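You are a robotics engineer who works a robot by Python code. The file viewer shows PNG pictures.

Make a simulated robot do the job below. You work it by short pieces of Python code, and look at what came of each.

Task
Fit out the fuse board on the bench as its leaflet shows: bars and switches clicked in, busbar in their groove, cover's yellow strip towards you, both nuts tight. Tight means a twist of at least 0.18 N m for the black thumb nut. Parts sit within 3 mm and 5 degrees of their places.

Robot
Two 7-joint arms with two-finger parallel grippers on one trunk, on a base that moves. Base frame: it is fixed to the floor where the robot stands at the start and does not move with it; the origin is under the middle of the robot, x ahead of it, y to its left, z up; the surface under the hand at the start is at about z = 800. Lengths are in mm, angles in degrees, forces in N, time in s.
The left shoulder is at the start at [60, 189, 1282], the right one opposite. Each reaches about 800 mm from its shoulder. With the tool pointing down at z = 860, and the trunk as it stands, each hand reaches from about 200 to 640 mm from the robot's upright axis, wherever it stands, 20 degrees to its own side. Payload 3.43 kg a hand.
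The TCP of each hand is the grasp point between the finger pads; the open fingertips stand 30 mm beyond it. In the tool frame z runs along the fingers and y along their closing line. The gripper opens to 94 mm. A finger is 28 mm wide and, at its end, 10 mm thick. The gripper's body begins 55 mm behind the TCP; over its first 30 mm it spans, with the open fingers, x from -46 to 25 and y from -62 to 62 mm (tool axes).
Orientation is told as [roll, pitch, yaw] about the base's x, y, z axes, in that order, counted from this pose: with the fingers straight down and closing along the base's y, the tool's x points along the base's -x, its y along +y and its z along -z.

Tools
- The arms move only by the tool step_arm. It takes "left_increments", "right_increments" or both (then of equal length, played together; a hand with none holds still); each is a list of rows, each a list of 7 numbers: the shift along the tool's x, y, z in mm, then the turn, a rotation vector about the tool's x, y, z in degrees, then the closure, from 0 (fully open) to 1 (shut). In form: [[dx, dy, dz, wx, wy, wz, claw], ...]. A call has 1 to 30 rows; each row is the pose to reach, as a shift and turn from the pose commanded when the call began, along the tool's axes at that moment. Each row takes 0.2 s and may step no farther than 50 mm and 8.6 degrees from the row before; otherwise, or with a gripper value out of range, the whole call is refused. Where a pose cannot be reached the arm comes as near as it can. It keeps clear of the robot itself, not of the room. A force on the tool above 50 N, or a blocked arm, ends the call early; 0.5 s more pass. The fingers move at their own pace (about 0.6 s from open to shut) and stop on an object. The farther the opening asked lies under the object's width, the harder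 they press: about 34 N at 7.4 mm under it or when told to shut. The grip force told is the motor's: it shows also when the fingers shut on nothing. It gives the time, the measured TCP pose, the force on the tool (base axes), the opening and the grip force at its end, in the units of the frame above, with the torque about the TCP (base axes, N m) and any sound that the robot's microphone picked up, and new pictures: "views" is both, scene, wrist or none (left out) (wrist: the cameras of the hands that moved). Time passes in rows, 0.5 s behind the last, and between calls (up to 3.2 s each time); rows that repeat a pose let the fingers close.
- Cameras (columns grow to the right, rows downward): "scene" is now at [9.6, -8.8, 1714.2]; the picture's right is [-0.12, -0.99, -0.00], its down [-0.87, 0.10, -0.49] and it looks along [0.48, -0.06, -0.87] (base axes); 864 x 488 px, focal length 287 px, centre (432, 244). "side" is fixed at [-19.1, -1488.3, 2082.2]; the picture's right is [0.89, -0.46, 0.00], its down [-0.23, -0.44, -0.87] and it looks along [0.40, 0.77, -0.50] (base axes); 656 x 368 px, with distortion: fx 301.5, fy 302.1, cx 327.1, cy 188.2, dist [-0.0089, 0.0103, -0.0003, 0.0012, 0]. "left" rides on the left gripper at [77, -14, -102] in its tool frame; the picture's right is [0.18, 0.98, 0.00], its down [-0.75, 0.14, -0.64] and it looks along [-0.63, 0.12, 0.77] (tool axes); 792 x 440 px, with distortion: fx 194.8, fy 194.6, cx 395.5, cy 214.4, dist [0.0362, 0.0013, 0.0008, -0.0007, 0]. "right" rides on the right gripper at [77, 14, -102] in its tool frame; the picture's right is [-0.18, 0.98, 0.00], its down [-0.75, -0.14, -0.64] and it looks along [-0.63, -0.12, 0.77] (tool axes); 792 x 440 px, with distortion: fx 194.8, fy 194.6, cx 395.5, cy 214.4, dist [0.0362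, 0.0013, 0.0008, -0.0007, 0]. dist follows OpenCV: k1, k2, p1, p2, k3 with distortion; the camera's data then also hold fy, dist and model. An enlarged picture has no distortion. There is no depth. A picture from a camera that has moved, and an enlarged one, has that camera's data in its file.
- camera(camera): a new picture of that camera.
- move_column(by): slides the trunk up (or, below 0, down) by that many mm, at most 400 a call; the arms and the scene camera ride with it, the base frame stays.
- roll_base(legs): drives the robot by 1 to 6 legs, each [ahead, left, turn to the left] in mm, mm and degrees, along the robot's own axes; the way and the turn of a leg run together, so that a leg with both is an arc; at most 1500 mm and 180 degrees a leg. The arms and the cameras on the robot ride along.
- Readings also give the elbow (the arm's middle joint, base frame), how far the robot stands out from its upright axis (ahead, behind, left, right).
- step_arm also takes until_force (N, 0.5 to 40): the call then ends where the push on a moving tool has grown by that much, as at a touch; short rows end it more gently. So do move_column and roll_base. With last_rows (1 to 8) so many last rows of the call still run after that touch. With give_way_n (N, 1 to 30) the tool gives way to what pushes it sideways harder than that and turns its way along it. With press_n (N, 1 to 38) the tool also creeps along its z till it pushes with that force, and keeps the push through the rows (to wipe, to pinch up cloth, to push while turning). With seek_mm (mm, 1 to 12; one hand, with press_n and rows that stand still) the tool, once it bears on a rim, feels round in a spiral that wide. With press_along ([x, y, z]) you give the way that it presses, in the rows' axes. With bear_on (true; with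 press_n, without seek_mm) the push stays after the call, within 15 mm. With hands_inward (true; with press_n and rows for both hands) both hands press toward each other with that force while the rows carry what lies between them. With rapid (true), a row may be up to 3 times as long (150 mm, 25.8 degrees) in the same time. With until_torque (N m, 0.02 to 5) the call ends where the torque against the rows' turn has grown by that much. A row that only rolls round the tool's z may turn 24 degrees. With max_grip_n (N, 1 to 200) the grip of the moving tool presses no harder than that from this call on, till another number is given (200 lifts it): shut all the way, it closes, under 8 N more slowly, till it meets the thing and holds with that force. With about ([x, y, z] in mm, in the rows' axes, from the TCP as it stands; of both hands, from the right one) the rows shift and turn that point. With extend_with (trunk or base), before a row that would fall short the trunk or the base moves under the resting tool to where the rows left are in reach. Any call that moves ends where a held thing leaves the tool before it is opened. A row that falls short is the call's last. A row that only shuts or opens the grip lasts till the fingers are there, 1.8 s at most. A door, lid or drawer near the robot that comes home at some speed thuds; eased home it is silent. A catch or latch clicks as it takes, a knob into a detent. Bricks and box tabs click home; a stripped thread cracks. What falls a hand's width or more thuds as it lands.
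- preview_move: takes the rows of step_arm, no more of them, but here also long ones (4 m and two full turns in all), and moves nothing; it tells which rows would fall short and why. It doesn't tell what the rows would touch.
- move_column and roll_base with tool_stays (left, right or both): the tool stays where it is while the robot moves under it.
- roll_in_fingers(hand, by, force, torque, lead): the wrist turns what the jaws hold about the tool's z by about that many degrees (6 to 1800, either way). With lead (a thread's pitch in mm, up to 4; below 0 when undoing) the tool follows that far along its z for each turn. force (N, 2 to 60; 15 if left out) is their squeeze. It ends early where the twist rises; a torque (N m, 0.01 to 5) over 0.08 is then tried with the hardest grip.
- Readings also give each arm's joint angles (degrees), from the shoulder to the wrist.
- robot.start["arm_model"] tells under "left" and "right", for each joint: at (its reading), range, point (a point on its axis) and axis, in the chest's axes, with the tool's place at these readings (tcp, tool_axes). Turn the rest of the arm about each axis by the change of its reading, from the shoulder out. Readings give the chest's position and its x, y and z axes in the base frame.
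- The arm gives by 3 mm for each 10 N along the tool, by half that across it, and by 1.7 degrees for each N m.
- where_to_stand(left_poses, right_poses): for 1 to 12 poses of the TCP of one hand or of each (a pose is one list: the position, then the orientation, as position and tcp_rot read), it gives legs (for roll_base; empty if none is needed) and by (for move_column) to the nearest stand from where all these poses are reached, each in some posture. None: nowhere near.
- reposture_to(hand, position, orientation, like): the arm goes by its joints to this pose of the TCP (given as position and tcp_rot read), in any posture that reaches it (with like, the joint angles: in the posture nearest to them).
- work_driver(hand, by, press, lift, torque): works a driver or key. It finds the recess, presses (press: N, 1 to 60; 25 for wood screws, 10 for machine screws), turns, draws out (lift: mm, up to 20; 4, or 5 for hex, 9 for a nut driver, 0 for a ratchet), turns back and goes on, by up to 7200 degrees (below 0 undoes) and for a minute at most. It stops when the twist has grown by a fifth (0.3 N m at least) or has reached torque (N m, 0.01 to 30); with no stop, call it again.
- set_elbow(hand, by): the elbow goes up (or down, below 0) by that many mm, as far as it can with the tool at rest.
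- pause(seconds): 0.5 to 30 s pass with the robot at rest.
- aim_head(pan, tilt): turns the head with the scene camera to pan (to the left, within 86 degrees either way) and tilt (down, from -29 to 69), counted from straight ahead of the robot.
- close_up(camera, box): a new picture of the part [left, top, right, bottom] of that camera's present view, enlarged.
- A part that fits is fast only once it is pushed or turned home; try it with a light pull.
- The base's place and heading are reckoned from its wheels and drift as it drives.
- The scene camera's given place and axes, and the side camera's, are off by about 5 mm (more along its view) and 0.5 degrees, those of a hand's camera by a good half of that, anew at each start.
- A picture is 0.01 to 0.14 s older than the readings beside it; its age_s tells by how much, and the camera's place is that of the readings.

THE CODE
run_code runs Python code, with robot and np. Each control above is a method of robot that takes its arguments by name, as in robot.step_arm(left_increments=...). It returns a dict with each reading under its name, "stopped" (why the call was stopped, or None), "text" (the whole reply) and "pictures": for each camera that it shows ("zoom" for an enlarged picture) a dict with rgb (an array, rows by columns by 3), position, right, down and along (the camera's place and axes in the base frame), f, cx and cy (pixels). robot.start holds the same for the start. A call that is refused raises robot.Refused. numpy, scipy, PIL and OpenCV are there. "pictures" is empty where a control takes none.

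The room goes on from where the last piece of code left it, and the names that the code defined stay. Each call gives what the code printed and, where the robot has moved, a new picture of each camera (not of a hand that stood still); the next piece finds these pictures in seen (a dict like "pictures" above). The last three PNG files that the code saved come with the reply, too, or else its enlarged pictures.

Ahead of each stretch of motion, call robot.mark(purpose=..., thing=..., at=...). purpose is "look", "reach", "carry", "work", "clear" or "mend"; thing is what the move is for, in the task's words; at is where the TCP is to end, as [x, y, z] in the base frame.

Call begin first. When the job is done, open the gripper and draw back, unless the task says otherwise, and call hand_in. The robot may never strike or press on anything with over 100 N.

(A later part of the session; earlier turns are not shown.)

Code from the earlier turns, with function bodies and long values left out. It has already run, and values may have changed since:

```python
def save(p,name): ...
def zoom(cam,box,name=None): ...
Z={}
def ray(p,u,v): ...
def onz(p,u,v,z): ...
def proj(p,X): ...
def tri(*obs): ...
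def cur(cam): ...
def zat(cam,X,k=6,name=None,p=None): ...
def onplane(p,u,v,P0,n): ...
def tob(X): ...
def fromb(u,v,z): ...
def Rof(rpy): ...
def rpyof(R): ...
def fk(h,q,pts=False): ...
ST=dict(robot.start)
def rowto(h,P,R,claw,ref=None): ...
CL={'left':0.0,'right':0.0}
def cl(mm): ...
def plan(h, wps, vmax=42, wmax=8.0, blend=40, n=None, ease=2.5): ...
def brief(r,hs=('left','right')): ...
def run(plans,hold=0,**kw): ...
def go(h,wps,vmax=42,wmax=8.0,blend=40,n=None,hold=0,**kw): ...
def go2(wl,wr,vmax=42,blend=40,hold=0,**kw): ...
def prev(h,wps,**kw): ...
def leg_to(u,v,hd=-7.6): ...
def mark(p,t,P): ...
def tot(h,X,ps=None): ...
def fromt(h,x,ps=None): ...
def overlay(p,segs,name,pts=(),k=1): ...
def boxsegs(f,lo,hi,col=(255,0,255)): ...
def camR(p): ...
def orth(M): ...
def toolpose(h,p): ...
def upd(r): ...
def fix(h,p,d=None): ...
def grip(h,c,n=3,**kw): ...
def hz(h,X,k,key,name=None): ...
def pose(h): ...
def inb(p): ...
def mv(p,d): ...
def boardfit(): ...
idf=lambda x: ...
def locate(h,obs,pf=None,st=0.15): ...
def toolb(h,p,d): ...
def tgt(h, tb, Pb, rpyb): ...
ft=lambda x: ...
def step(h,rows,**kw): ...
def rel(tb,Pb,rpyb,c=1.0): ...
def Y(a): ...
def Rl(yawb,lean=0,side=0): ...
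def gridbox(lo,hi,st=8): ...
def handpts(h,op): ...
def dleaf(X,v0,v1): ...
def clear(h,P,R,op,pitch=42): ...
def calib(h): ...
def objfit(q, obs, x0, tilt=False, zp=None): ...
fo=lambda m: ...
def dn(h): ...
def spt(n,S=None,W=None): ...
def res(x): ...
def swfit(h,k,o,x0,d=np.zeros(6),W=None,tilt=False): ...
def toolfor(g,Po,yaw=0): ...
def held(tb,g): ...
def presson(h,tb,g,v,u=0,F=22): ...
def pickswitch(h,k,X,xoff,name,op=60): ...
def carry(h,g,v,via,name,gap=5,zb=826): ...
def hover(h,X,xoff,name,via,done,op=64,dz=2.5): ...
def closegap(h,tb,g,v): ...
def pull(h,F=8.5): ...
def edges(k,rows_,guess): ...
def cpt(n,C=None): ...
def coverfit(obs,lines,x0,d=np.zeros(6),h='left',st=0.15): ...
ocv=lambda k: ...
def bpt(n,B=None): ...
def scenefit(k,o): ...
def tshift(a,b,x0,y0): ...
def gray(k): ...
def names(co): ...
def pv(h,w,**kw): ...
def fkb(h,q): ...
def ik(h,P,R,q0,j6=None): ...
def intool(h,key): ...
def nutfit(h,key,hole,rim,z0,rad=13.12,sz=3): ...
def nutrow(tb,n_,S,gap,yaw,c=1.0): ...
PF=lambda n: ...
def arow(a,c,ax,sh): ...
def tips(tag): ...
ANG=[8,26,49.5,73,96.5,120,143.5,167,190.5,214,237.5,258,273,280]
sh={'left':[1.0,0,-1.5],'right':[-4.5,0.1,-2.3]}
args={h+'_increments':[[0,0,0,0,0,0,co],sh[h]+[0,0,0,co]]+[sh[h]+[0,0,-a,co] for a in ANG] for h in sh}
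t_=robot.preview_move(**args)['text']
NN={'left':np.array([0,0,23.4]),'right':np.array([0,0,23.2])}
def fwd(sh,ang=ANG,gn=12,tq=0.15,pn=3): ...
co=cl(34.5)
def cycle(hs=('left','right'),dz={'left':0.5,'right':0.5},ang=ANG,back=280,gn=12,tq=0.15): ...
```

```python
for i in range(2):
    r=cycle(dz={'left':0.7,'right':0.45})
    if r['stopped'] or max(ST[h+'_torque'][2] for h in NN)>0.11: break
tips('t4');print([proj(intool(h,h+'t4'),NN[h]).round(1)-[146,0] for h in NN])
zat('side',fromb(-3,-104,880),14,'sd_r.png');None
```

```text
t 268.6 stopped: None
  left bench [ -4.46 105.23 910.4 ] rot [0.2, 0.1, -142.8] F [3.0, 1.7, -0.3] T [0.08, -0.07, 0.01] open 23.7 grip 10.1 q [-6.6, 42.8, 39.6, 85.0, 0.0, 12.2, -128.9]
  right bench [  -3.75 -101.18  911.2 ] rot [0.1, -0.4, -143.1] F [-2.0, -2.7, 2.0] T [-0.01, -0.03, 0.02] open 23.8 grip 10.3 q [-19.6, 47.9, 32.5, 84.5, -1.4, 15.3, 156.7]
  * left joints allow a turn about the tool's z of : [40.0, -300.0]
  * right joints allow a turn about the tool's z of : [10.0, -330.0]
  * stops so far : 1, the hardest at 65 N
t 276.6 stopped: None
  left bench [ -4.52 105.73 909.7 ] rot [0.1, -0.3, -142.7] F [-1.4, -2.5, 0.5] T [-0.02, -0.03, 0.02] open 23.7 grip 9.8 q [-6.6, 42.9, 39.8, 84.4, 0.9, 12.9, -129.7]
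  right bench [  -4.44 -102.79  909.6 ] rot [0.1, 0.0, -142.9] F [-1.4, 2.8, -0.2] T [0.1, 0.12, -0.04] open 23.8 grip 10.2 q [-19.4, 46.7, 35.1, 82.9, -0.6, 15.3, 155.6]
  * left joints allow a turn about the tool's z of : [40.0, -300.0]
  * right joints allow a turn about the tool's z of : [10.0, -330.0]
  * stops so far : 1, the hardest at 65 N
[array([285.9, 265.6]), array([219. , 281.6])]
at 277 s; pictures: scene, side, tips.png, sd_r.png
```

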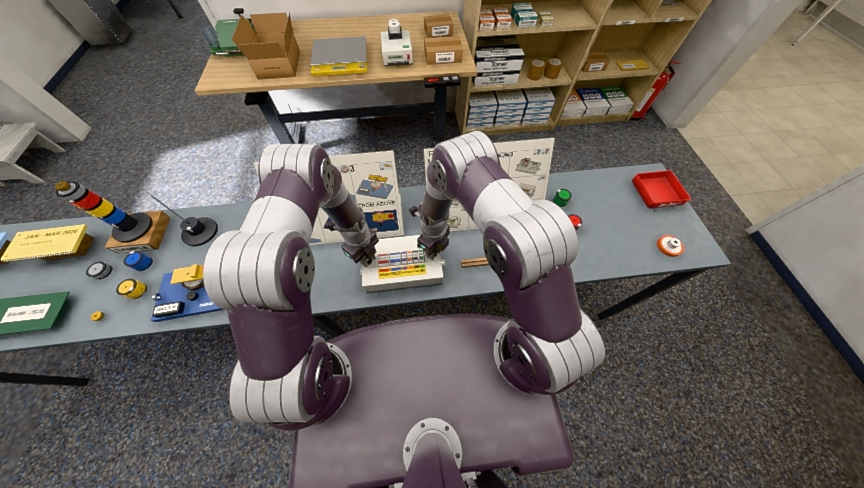

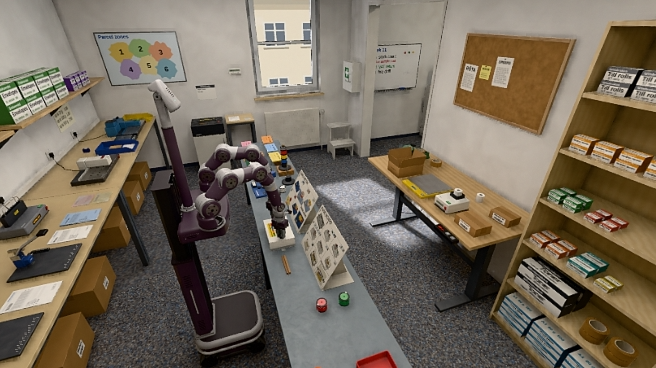

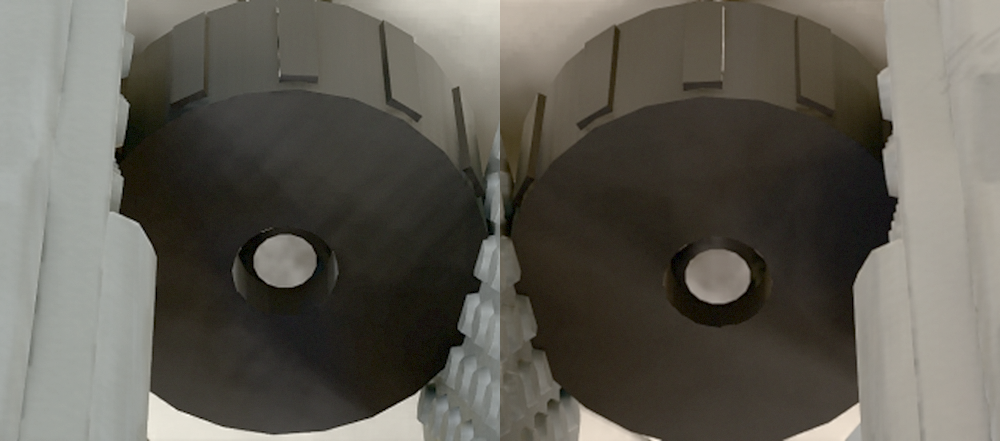

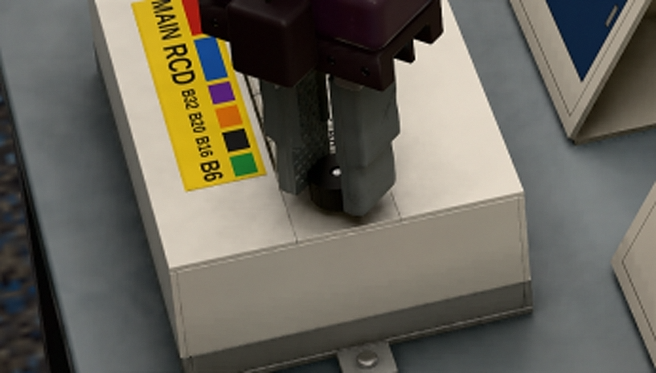

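```python
def cycle(hs=('left','right'),dz={'left':0.5,'right':0.5},ang=ANG,back=280,gn=12,tq=0.15):
    args={}
    for h in hs:
        f=Rof(ST[h+'_tcp_rot']).T@np.array(ST[h+'_force'])
        s=[float(np.clip(f[0]*0.03,-.3,.3)),float(np.clip(f[1]*0.03,-.3,.3)),float(dz[h])]
        args[h+'_increments']=[s+[0,0,0,co]]+[s+[0,0,-float(a)*back/280,co] for a in ANG]+[s+[0,0,-back,1]]+[s+[0,0,float(a)-back,1] for a in ang]
    r=upd(robot.step_arm(**args,max_grip_n=gn,until_torque=tq));brief(r,hs);return r
for i in range(2):
    r=cycle(dz={'left':0.5,'right':0.6})
    if r['stopped'] or max(ST[h+'_torque'][2] for h in NN)>0.11: break
tips('t5');print([proj(intool(h,h+'t5'),NN[h]).round(1)-[146,0] for h in NN])
zat('side',fromb(-3,-104,880),14,'sd_r.png');None
```

```text
t 283.1 stopped: stopped in row 25 (right hand): the torque grew by the amount asked; the commanded pose is now the measured one
  left bench [ -5.74 105.77 909.2 ] rot [-0.3, -0.3, 1.6] F [1.4, 1.0, 0.4] T [0.1, -0.04, 0.01] open 23.7 grip 9.6 q [-6.7, 43.1, 39.4, 85.2, 0.5, 11.7, 15.1]
  right bench [  -3.68 -101.68  909.7 ] rot [-0.5, 0.0, 1.9] F [1.5, 1.4, 0.2] T [0.03, -0.04, -0.01] open 23.9 grip 11.3 q [-19.6, 46.4, 35.4, 82.5, -1.8, 15.5, 12.2]
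  * left joints allow a turn about the tool's z of : [180.0, -150.0]
  * right joints allow a turn about the tool's z of : [160.0, -180.0]
  * stops so far : 1, the hardest at 65 N
  * stopped in row 25 (right hand) : the torque grew by the amount asked; the commanded pose is now the measured one
[array([293.4, 255.2]), array([222.8, 298.1])]
at 283 s; pictures: scene, right, left, side, tips.png, sd_r.png
```

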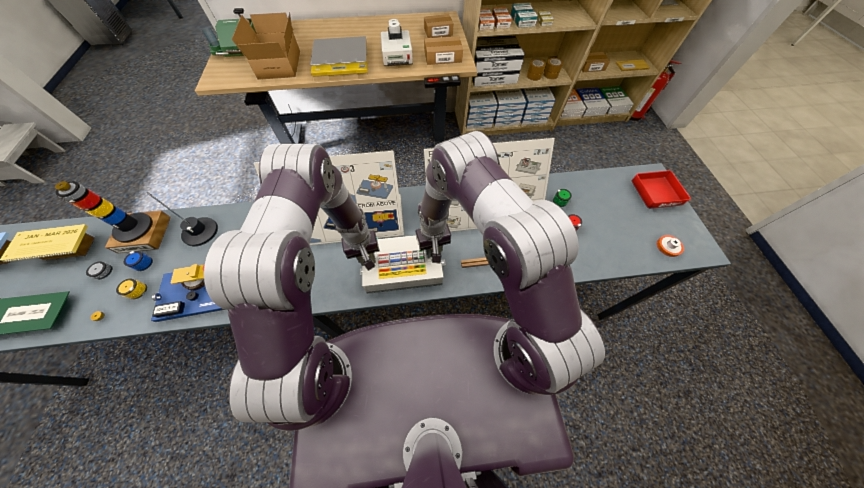

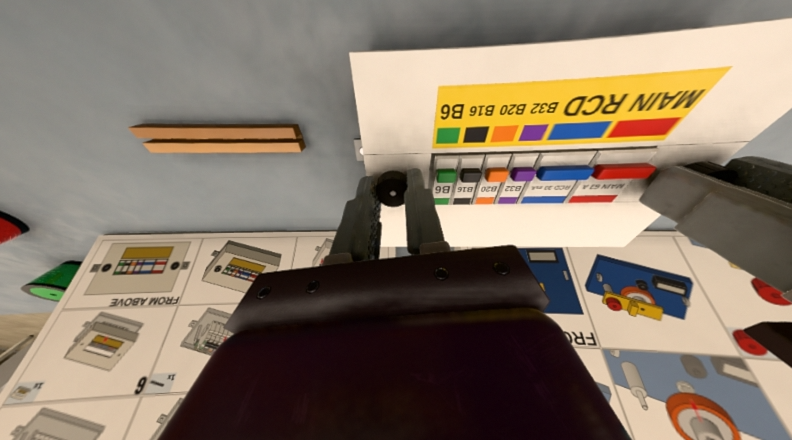

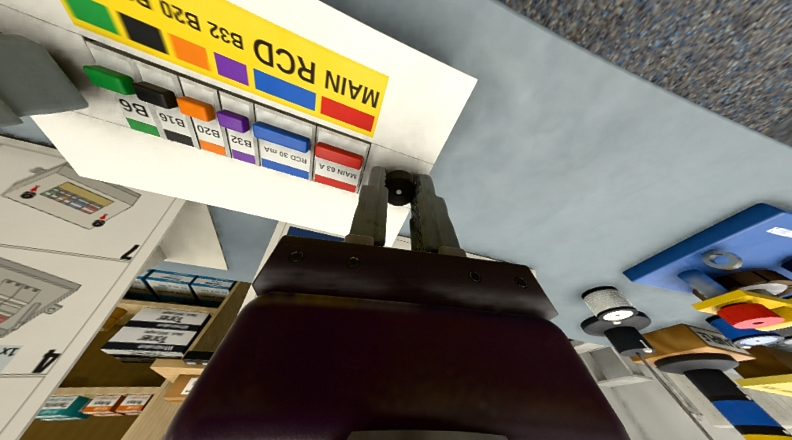

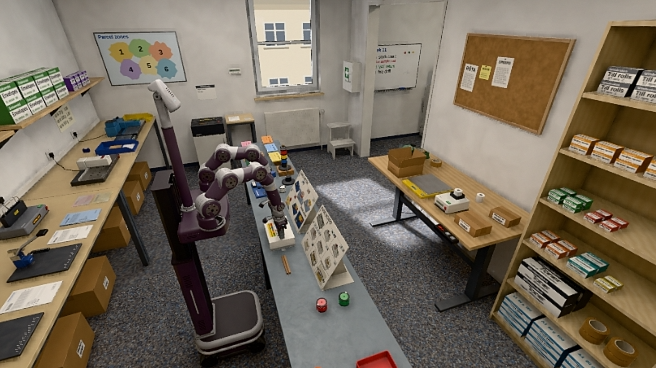

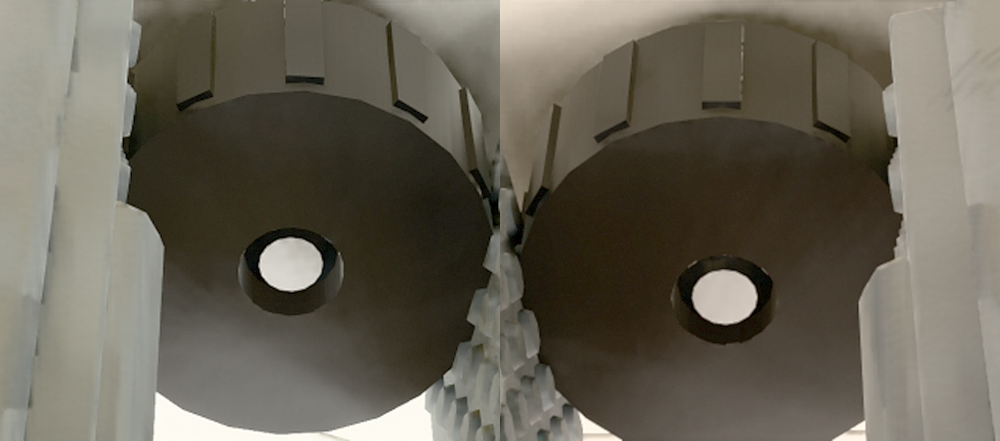

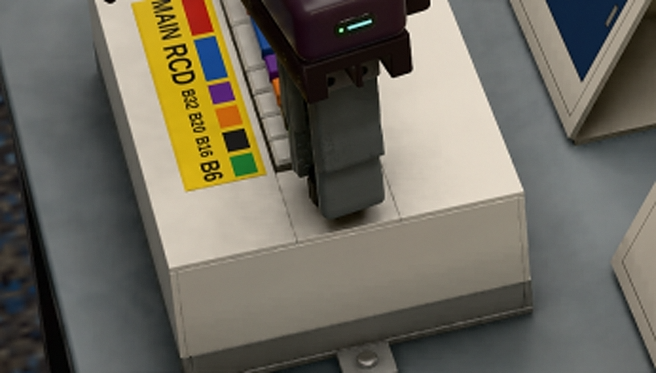

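```python
N_=20
r=upd(robot.step_arm(right_increments=[[0,0,0,0,0,0,1]]+[[0,0,0,0,0,2.0*(i+1),1] for i in range(N_)],left_increments=[[0,0,0,0,0,0,1]]+[[0,0,0,0,0,5.0*(i+1),1] for i in range(N_)],max_grip_n=200,until_torque=0.27));brief(r)
tips('t6');print([proj(intool(h,h+'t6'),NN[h]).round(1)-[146,0] for h in NN])
```

```text
t 284.4 stopped: stopped in row 4 (right hand): the torque grew by the amount asked; the commanded pose is now the measured one
  left bench [ -5.65 105.88 909.1 ] rot [-0.2, -0.3, -8.5] F [1.0, 1.4, -0.4] T [0.04, -0.03, -0.03] open 23.2 grip 33.6 q [-6.7, 43.1, 39.5, 85.1, 0.7, 11.8, 4.9]
  right bench [  -3.98 -101.72  909.7 ] rot [-0.4, 0.0, -2.2] F [1.2, 1.5, -0.4] T [0.0, 0.04, -0.13] open 23.2 grip 32.0 q [-19.6, 46.4, 35.4, 82.5, -1.5, 15.7, 16.0]
  * left joints allow a turn about the tool's z of : [170.0, -160.0]
  * right joints allow a turn about the tool's z of : [150.0, -180.0]
  * stops so far : 1, the hardest at 65 N
  * stopped in row 4 (right hand) : the torque grew by the amount asked; the commanded pose is now the measured one
[array([281.1, 247.2]), array([220. , 297.1])]
at 284 s; pictures: scene, right, left, side, tips.png
```

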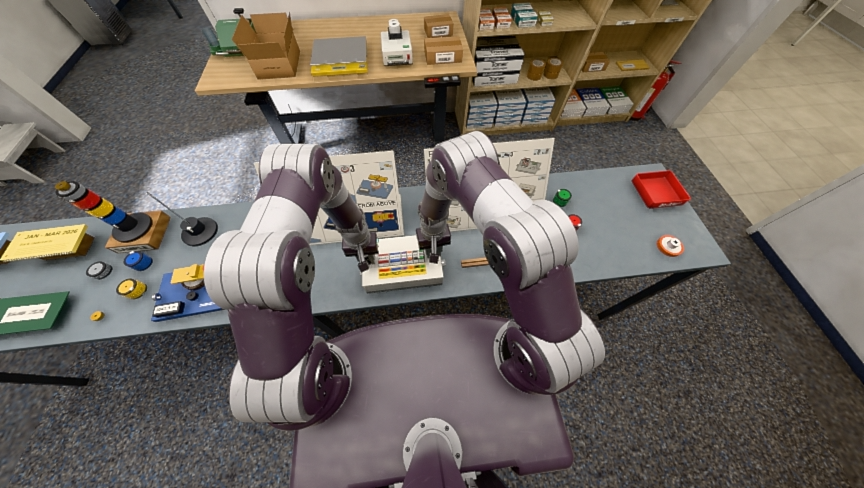

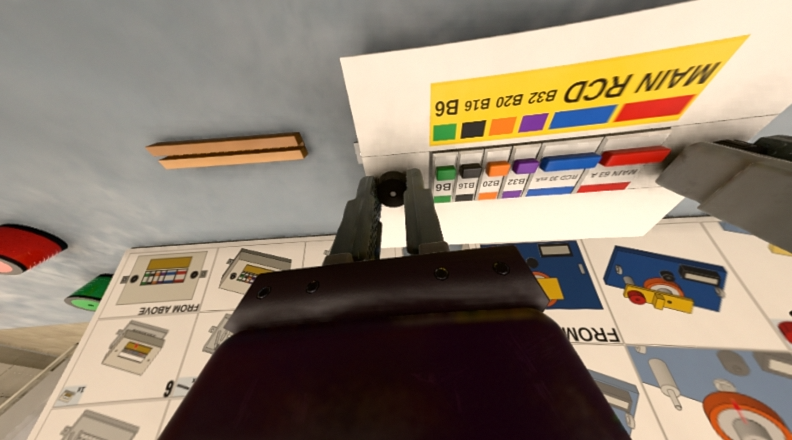

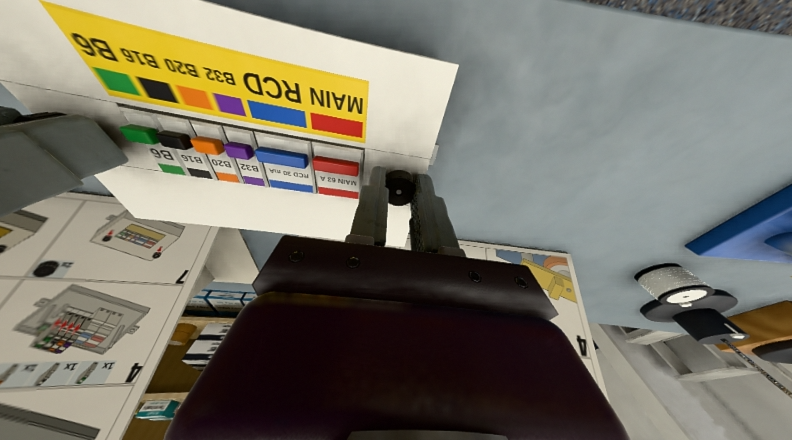

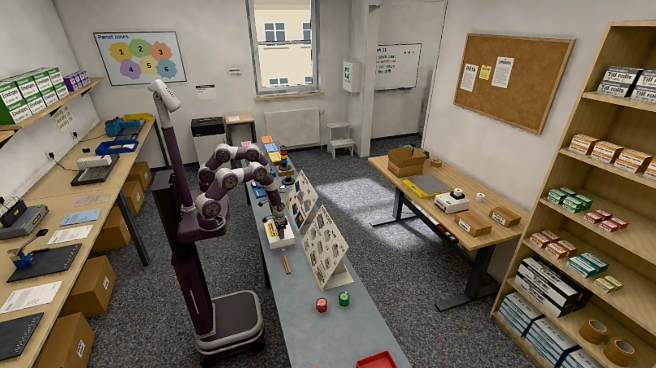

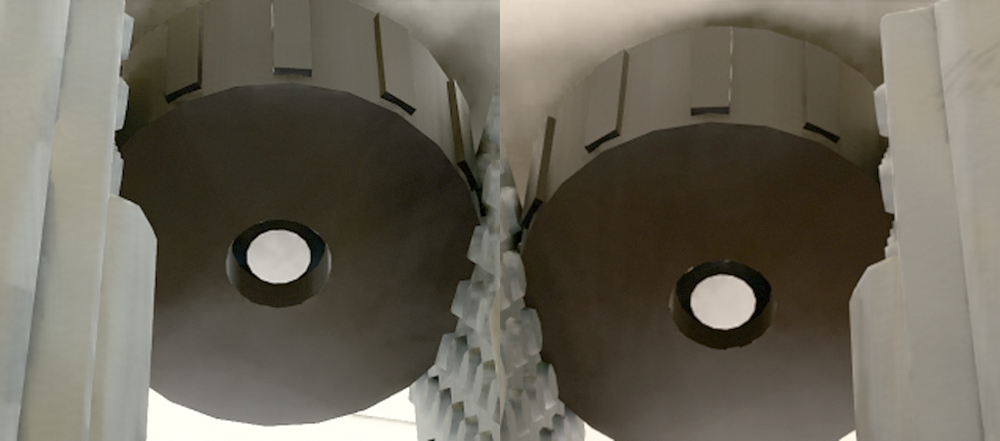

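```python
d1,_=locate('right',[('rn1b',{'sR':(536.5,65),'T6FR':(357,252),'T6FL':(340.5,319.5),'T5FR':(335,338.5),'T5FL':(320,396),'T4FR':(317,413)}),('rn1',{'nut':(395.3,249.5),'leafL':(641,356)})])
d0,_=locate('right',[('rs0',{'sR':(370.7,193),'T6FR':(353.7,368.5),'T6FL':(374,437.5),'S6nFR':(546,322)}),('rs0b',{'tR':(414,304.5)})])
qa_=mv(inb(fix('right',Z['rn1b'])),d1);qb_=mv(inb(fix('right',Z['rs0'])),d0)
print('tip',tri((qa_,536.5,65),(qb_,370.7,193)));print('hole',tri((qa_,477,47),(qb_,385,159.5)));print('win',tri((qa_,302,237),(qb_,305,349.5)),tri((qa_,552,193),(qb_,552,307)))
hz('left',fromb(-4,-102,880),6,'x1','x1.png');hz('right',fromb(-5,105,880),6,'x2','x2.png');zat('scene',fromb(-3,0,880),8,'sc_r.png');None
```

```text
delta [ 2.45 -2.58 -1.92  0.05 -0.01 -0.46] rms 1.14 max 3.0
tool in board [131.98 -68.4  937.21] [ 0.06 -0.11 89.66]
delta [ 2.29 -2.72 -1.35  0.03  0.07 -0.24] rms 0.32 max 0.74
tool in board [-13.29 -64.27 943.61] [ 0.05  0.02 90.4 ]
tip (array([  -0.13, -104.17,  884.76]), [0.024469296465076035, 0.024469296465092032])
hole (array([  -0.71, -104.69,  868.8 ]), [0.08296849948387996, 0.08296849948386192])
win (array([ 22.56, -75.61, 868.63]), [0.007802065498551209, 0.007802065498617766]) (array([-23.84, -75.38, 868.59]), [0.11724144296077582, 0.11724144296078429])
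at 284 s; pictures: x1.png, x2.png, sc_r.png
```

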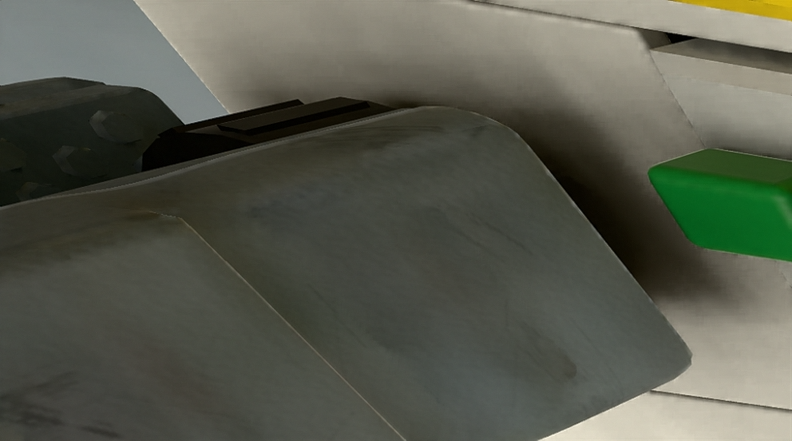

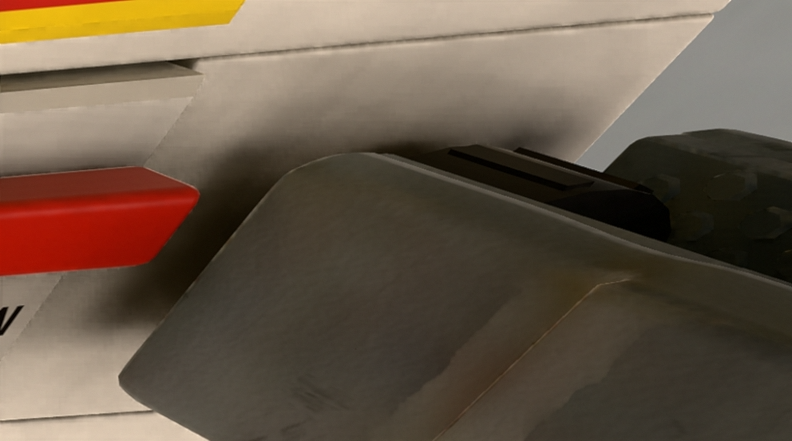

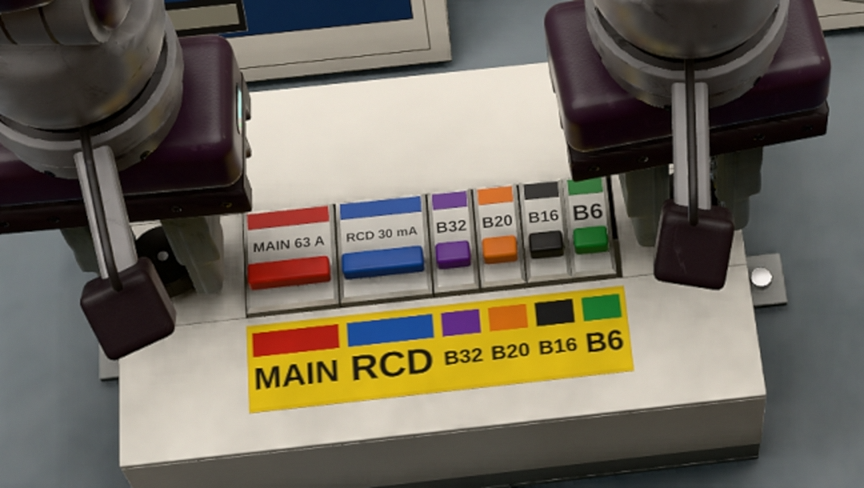

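```python
mark('work','black thumb nut',fromb(-5.6,105.8,909))
r=step('left',[[0,0,0,0,0,0,1]]+[[0,0,0.4*a/158,0,0,a,1] for a in np.linspace(0,158,20)[1:]],max_grip_n=12,until_torque=0.13)
tips('t7');print([proj(intool(h,h+'t7'),NN[h]).round(1)-[146,0] for h in NN]);print(ST['right_torque'])
```

```text
t 288.9 stopped: None
  left bench [ -5.57 105.99 909.  ] rot [0.3, 0.1, -166.3] F [0.9, 2.0, 1.3] T [0.07, -0.03, 0.03] open 23.6 grip 13.6 q [-6.6, 42.5, 41.0, 83.6, 0.9, 12.6, -153.3]
  * left joints allow a turn about the tool's z of : [20.0, -320.0]
  * stops so far : 1, the hardest at 65 N
[array([302.9, 263.2]), array([214.4, 293.4])]
[0.03, 0.02, -0.08]
at 289 s; pictures: scene, left, side, tips.png
```

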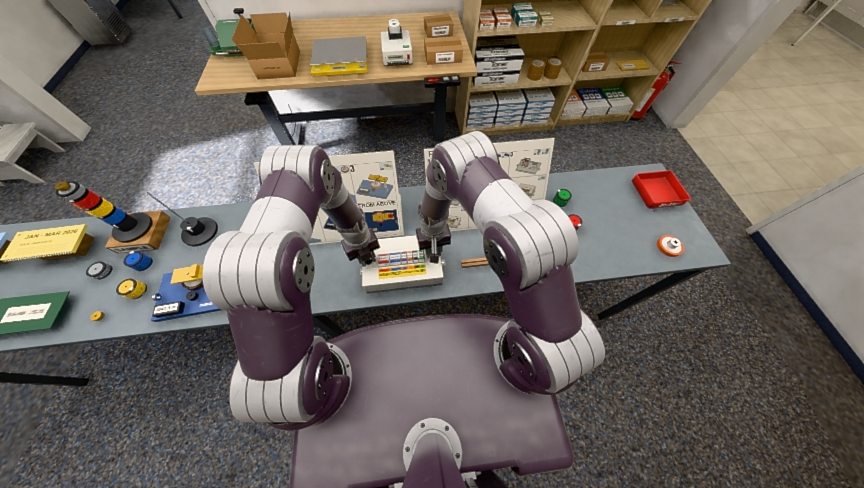

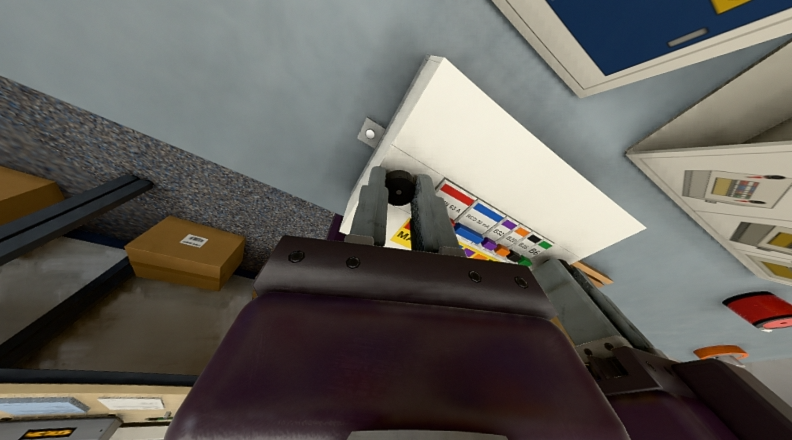

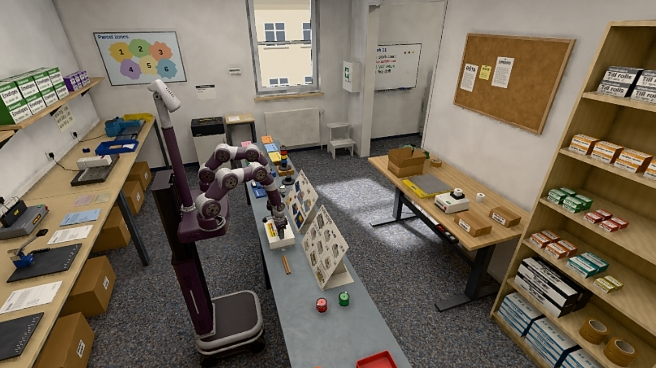

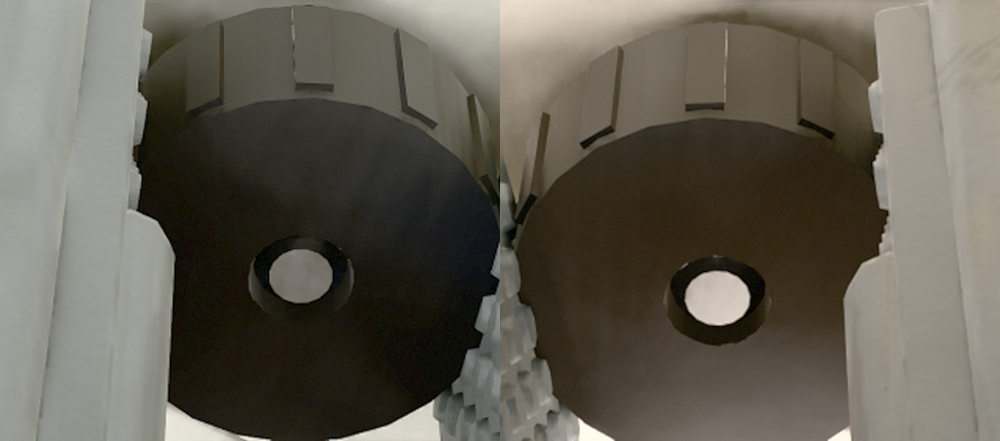

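```python
s_=[0.,0.,-0.2]
rows=[s_+[0,0,0,co]]+[s_+[0,0,-a,co] for a in (8,28,50,68,75)]+[s_+[0,0,-75,1]]+[s_+[0,0,-75+3.3*(i+1),1] for i in range(23)]
r=step('left',rows,max_grip_n=12,until_torque=0.13);CL['left']=1.0
tips('t8')
```

```text
t 297.2 stopped: stopped in row 27 (left hand): the torque grew by the amount asked; the commanded pose is now the measured one
  left bench [ -4.58 105.42 909.  ] rot [0.1, 0.0, -153.0] F [0.3, 0.9, 0.9] T [0.03, 0.01, -0.07] open 23.8 grip 10.0 q [-6.7, 42.7, 40.4, 84.2, 0.5, 12.5, -139.5]
  * left joints allow a turn about the tool's z of : [30.0, -310.0]
  * stops so far : 1, the hardest at 65 N
  * stopped in row 27 (left hand) : the torque grew by the amount asked; the commanded pose is now the measured one
at 297 s; pictures: scene, left, side, tips.png
```

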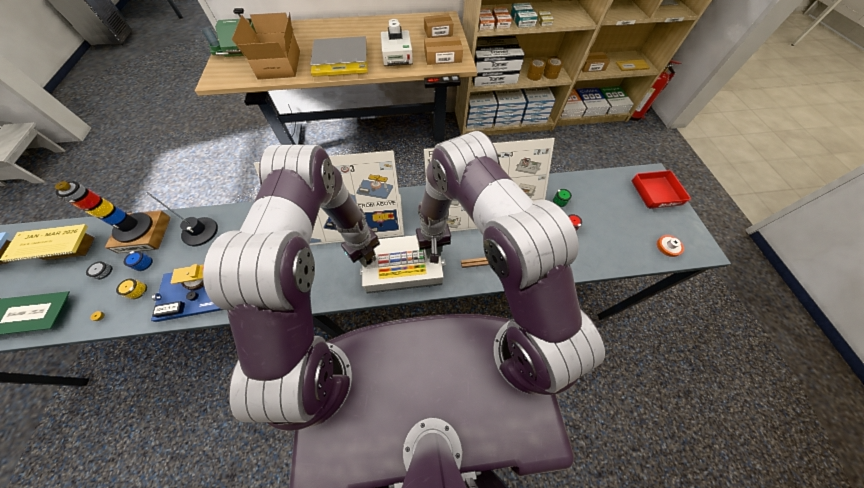

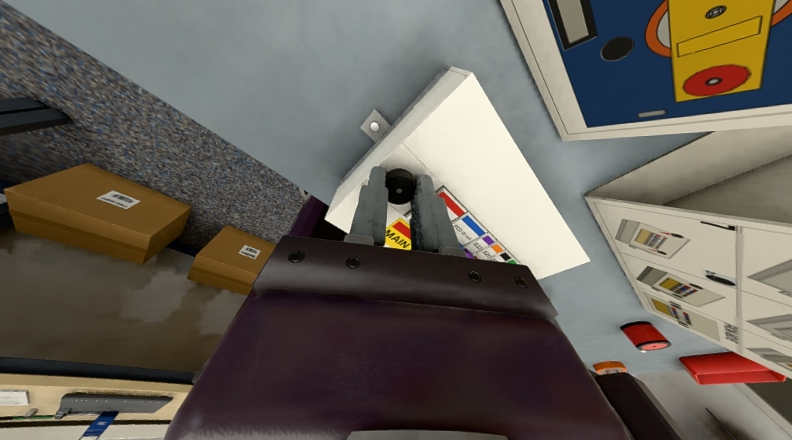

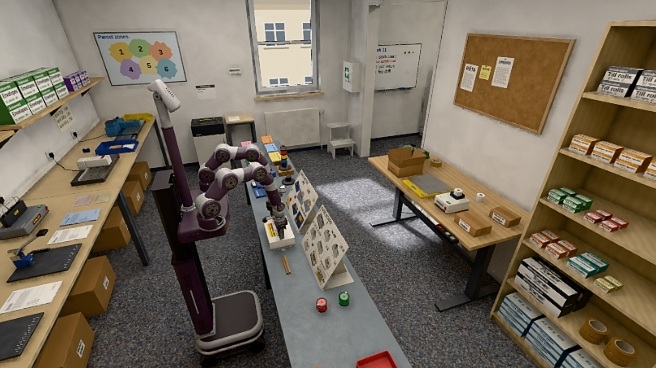

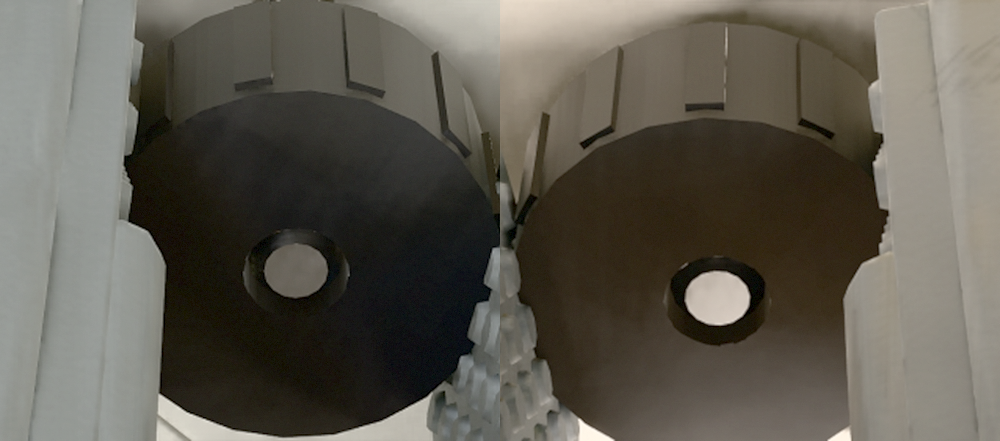

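```python
mark('work','black thumb nuts',fromb(-5,105.5,909))
todo={'left':2.5,'right':1.5};tot_={'left':0,'right':0}
for i in range(8):
    r=upd(robot.step_arm(**{h+'_increments':([[0,0,0,0,0,0,1]] if i==0 else [])+[[0,0,0,0,0,a*f,1] for f in (0.33,0.67,1)] for h,a in todo.items()},max_grip_n=200,until_torque=0.5))
    for h in todo: tot_[h]+=todo[h]
    print(r['time_s'],r['stopped'],r.get('heard'),{h:(tot_[h],ST[h+'_tcp_rot'][2],ST[h+'_torque'],ST[h+'_force'],ST[h+'_opening']) for h in tot_})
    if r['stopped'] or r.get('heard'): break
    todo={h:(2.5 if ST[h+'_torque'][2]<0.17 else 1.5) for h in todo if ST[h+'_torque'][2]<0.26}
    if not todo: break
tips('t9')
```

```text
298.3 None None {'left': (2.5, -155.2, [0.02, 0.03, 0.19], [-0.6, 2.4, -0.1], 22.9), 'right': (1.5, -2.5, [-0.1, 0.08, 0.23], [-1.0, -1.7, 3.2], 23.2)}
299.2 None None {'left': (4.0, -156.6, [-0.04, -0.02, 0.18], [-2.1, 0.3, -0.4], 22.9), 'right': (3.0, -4.3, [0.01, -0.07, 0.27], [1.2, -0.7, -0.6], 23.2)}
300.1 None None {'left': (5.5, -158.2, [-0.12, -0.04, 0.18], [0.1, 2.0, -0.6], 22.9), 'right': (3.0, -4.6, [-0.05, 0.03, 0.21], [-1.0, -3.4, 2.8], 23.2)}
300.8 None None {'left': (7.0, -159.3, [0.01, -0.01, 0.25], [-0.4, 2.3, 0.2], 22.9), 'right': (3.0, -4.7, [0.11, -0.09, 0.06], [-0.2, -2.3, 1.3], 23.2)}
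302.0 None None {'left': (8.5, -160.9, [-0.01, -0.09, 0.21], [-1.1, -5.3, 0.2], 22.9), 'right': (3.0, -4.7, [-0.05, 0.11, 0.14], [-0.2, 1.7, 0.1], 23.2)}
302.8 None None {'left': (10.0, -162.3, [0.01, 0.02, 0.29], [-2.7, -4.6, 0.7], 23.0), 'right': (3.0, -4.7, [-0.01, 0.02, 0.1], [1.2, 1.7, 0.0], 23.2)}
at 303 s; pictures: scene, right, left, side, tips.png
```

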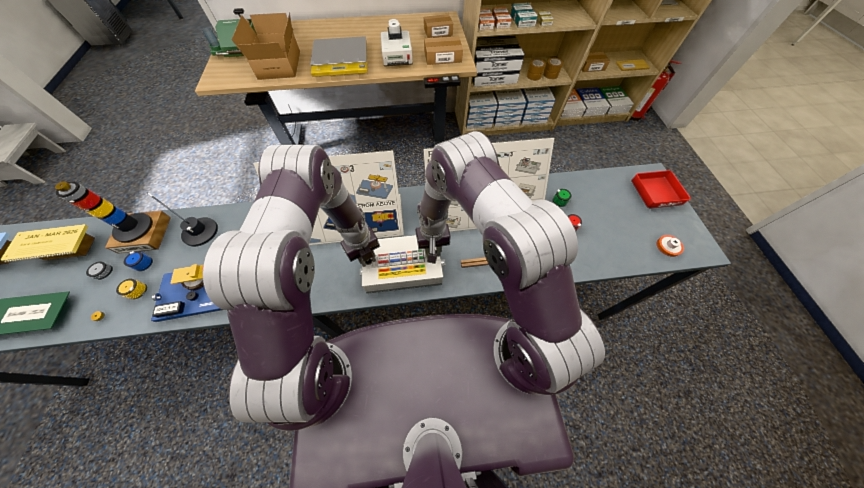

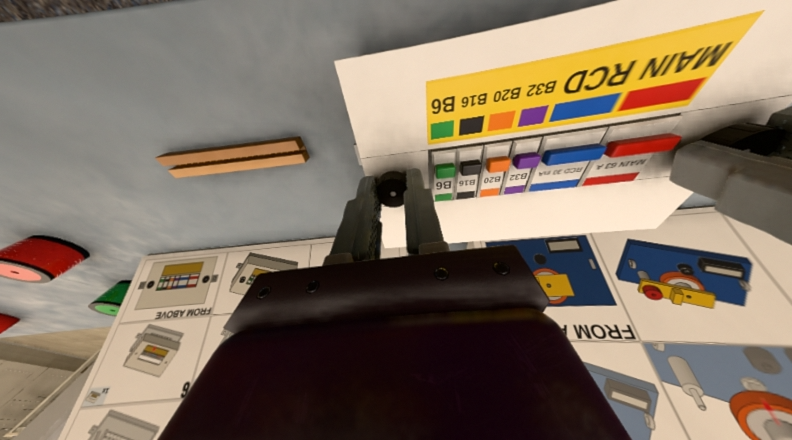

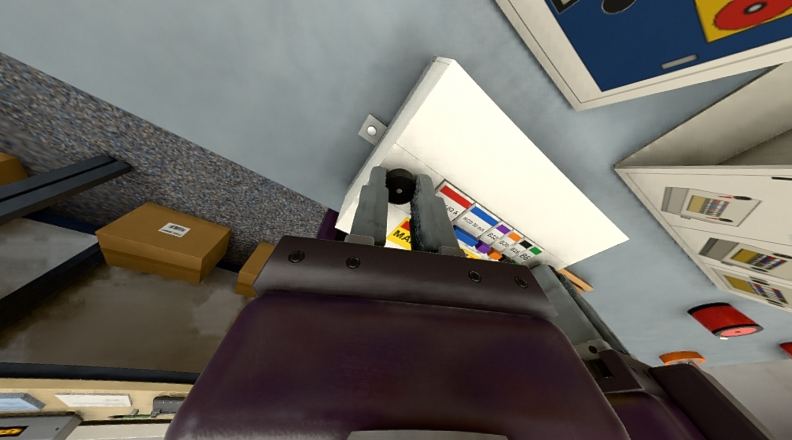

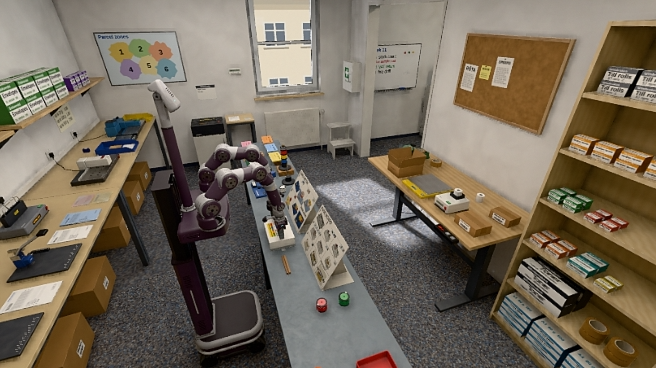

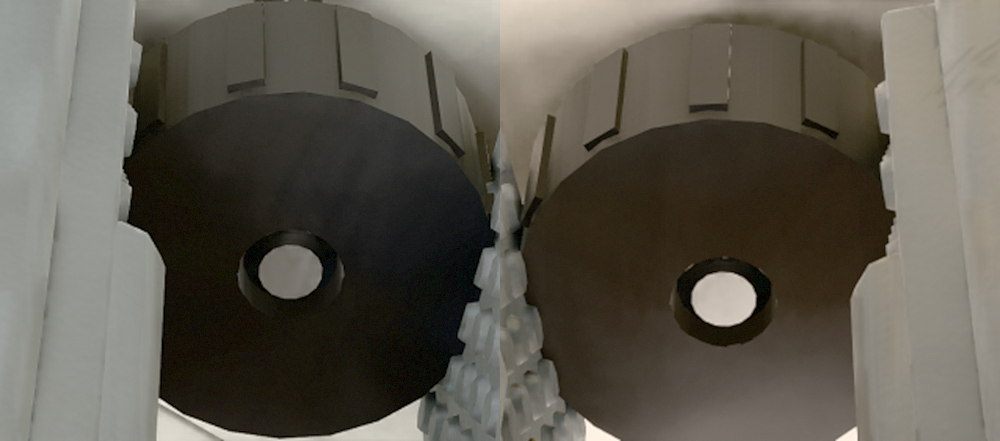

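```python
todo={'left':7.,'right':5.}
r=upd(robot.step_arm(**{h+'_increments':[[0,0,0,0,0,a*f,1] for f in np.linspace(0,1,7)[1:]] for h,a in todo.items()},until_torque=0.4));brief(r)
tips('t10')
```

```text
t 305.1 stopped: None
  left bench [ -4.61 105.62 909.  ] rot [0.4, 0.0, -169.3] F [-2.2, -5.1, -0.4] T [0.01, 0.01, 0.35] open 23.0 grip 33.7 q [-6.4, 42.7, 40.6, 83.9, 1.8, 12.6, -157.4]
  right bench [  -4.09 -101.63  909.6 ] rot [-0.3, -0.2, -9.1] F [0.9, 1.7, 2.2] T [0.0, 0.03, 0.41] open 23.2 grip 31.5 q [-19.7, 46.5, 35.5, 82.3, -1.8, 15.6, 23.2]
  * left joints allow a turn about the tool's z of : [10.0, -330.0]
  * right joints allow a turn about the tool's z of : [150.0, -190.0]
  * stops so far : 1, the hardest at 65 N
at 305 s; pictures: scene, right, left, side, tips.png
```

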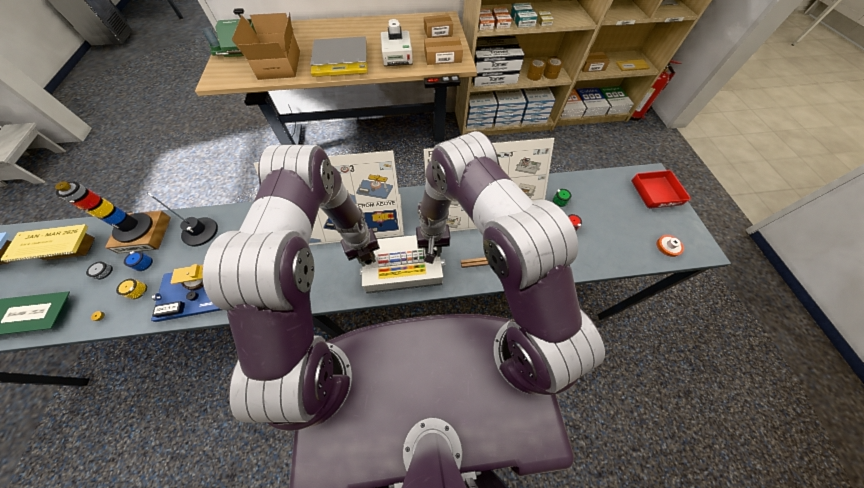

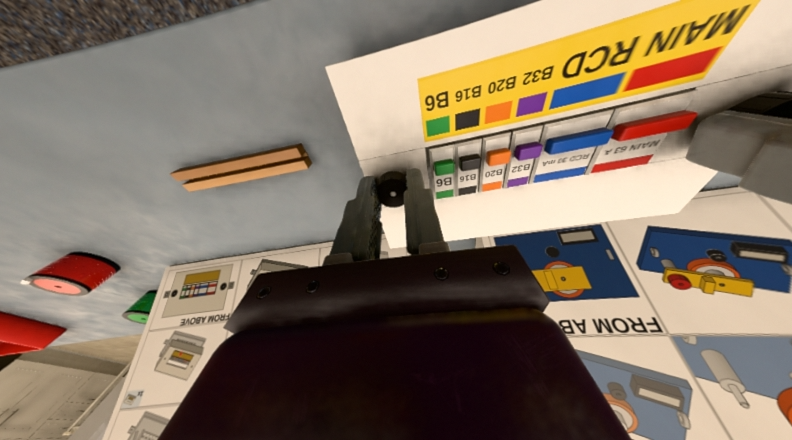

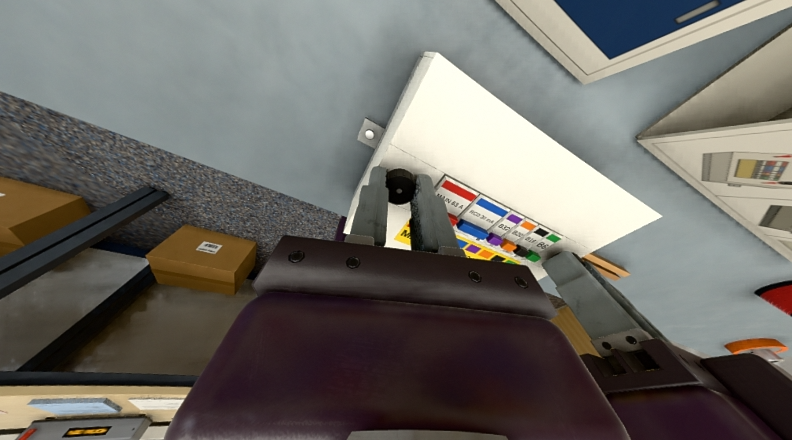

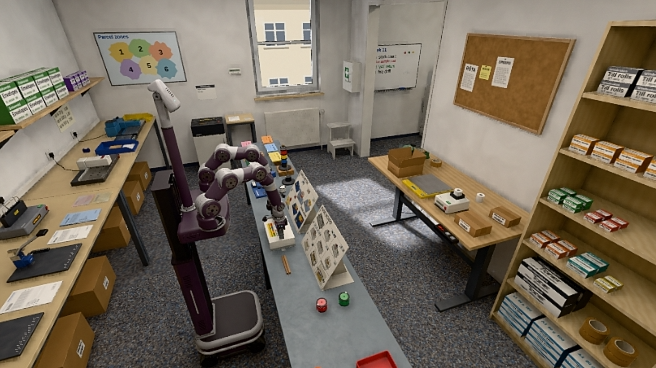

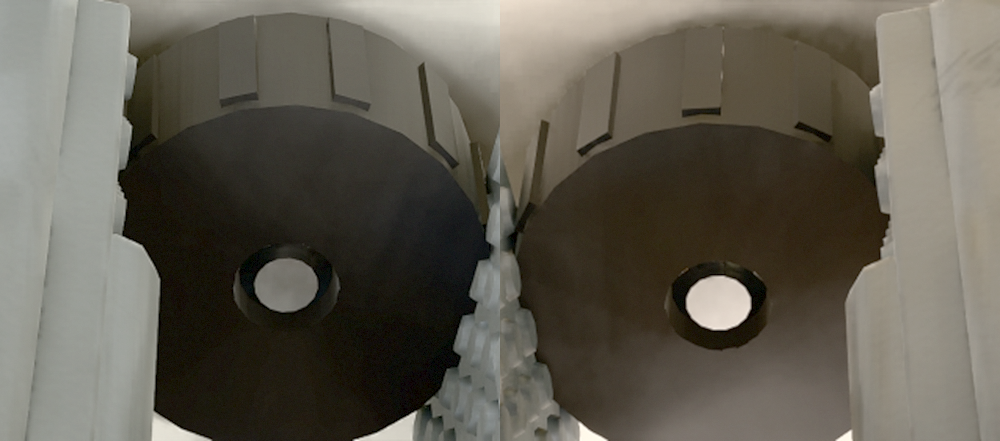

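```python
PL,RL_=pose('left');PR,RR_=pose('right')
CL['left']=CL['right']=co
wl=[(PL+[0,0,55],None,co),(fromb(-40,205,1030),[0,0,-135],cl(70))]
wr3=[(PR+[0,0,55],None,co),(fromb(-40,-205,1030),[0,0,-20],cl(70))]
n_=max(len(plan('left',wl,blend=22)),len(plan('right',wr3,blend=22)))+1
args={h+'_increments':[[0,0,0,0,0,0,co]]+[rowto(h,*x_) for x_ in plan(h,w,n=n_,blend=22)] for h,w in(('left',wl),('right',wr3))}
print(np.round(args['left_increments'],1))
t_=robot.preview_move(**args)['text'];print(t_)
if 'every row' in t_:
    mark('clear','black thumb nuts',fromb(-40,205,1030))
    r=upd(robot.step_arm(**args));brief(r);CL['left']=CL['right']=cl(70)
zat('scene',fromb(-3,0,860),7,'fin1.png');zat('side',fromb(-3,0,860),10,'fin2.png');zat('right',fromb(160,-470,860),4,'fin3.png');None
```

```text
[[   0.     0.     0.     0.     0.     0.     0.6]
 [   0.     0.    -6.8   -0.     0.    -0.     0.6]
 [   0.     0.2  -27.4   -0.     0.    -0.     0.6]
 [  -0.1   -9.   -59.1    0.     0.    -3.1    0.6]
 [  -0.3  -28.9  -73.5    0.1    0.    -9.6    0.5]
 [  -0.5  -48.7  -86.1    0.2    0.1  -16.1    0.5]
 [  -0.7  -68.6  -98.6    0.3    0.1  -22.7    0.4]
 [  -0.9  -88.5 -111.2    0.3    0.1  -29.2    0.3]
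 [  -1.  -100.4 -118.7    0.4    0.1  -33.1    0.3]
 [  -1.1 -104.4 -121.2    0.4    0.1  -34.4    0.3]]
every row is in reach
t 308.1 stopped: None
  left bench [ -36.85  205.13 1032.1 ] rot [-0.2, 0.2, -135.6] F [-1.0, 0.5, -0.4] T [0.01, 0.01, -0.02] open 68.1 grip 0.0 q [9.6, 19.1, 38.1, 101.6, -0.7, 21.3, -137.4]
  right bench [ -39.86 -207.09 1029.8 ] rot [0.0, 0.4, -20.3] F [-0.2, 0.9, -0.1] T [0.06, -0.01, -0.02] open 68.2 grip 0.1 q [-4.1, 19.9, 36.2, 104.4, 0.3, 19.8, 17.0]
  * left joints allow a turn about the tool's z of : [30.0, -310.0]
  * right joints allow a turn about the tool's z of : [150.0, -190.0]
  * stops so far : 1, the hardest at 65 N
at 308 s; pictures: scene, right, left, side, fin1.png, fin2.png, fin3.png
```

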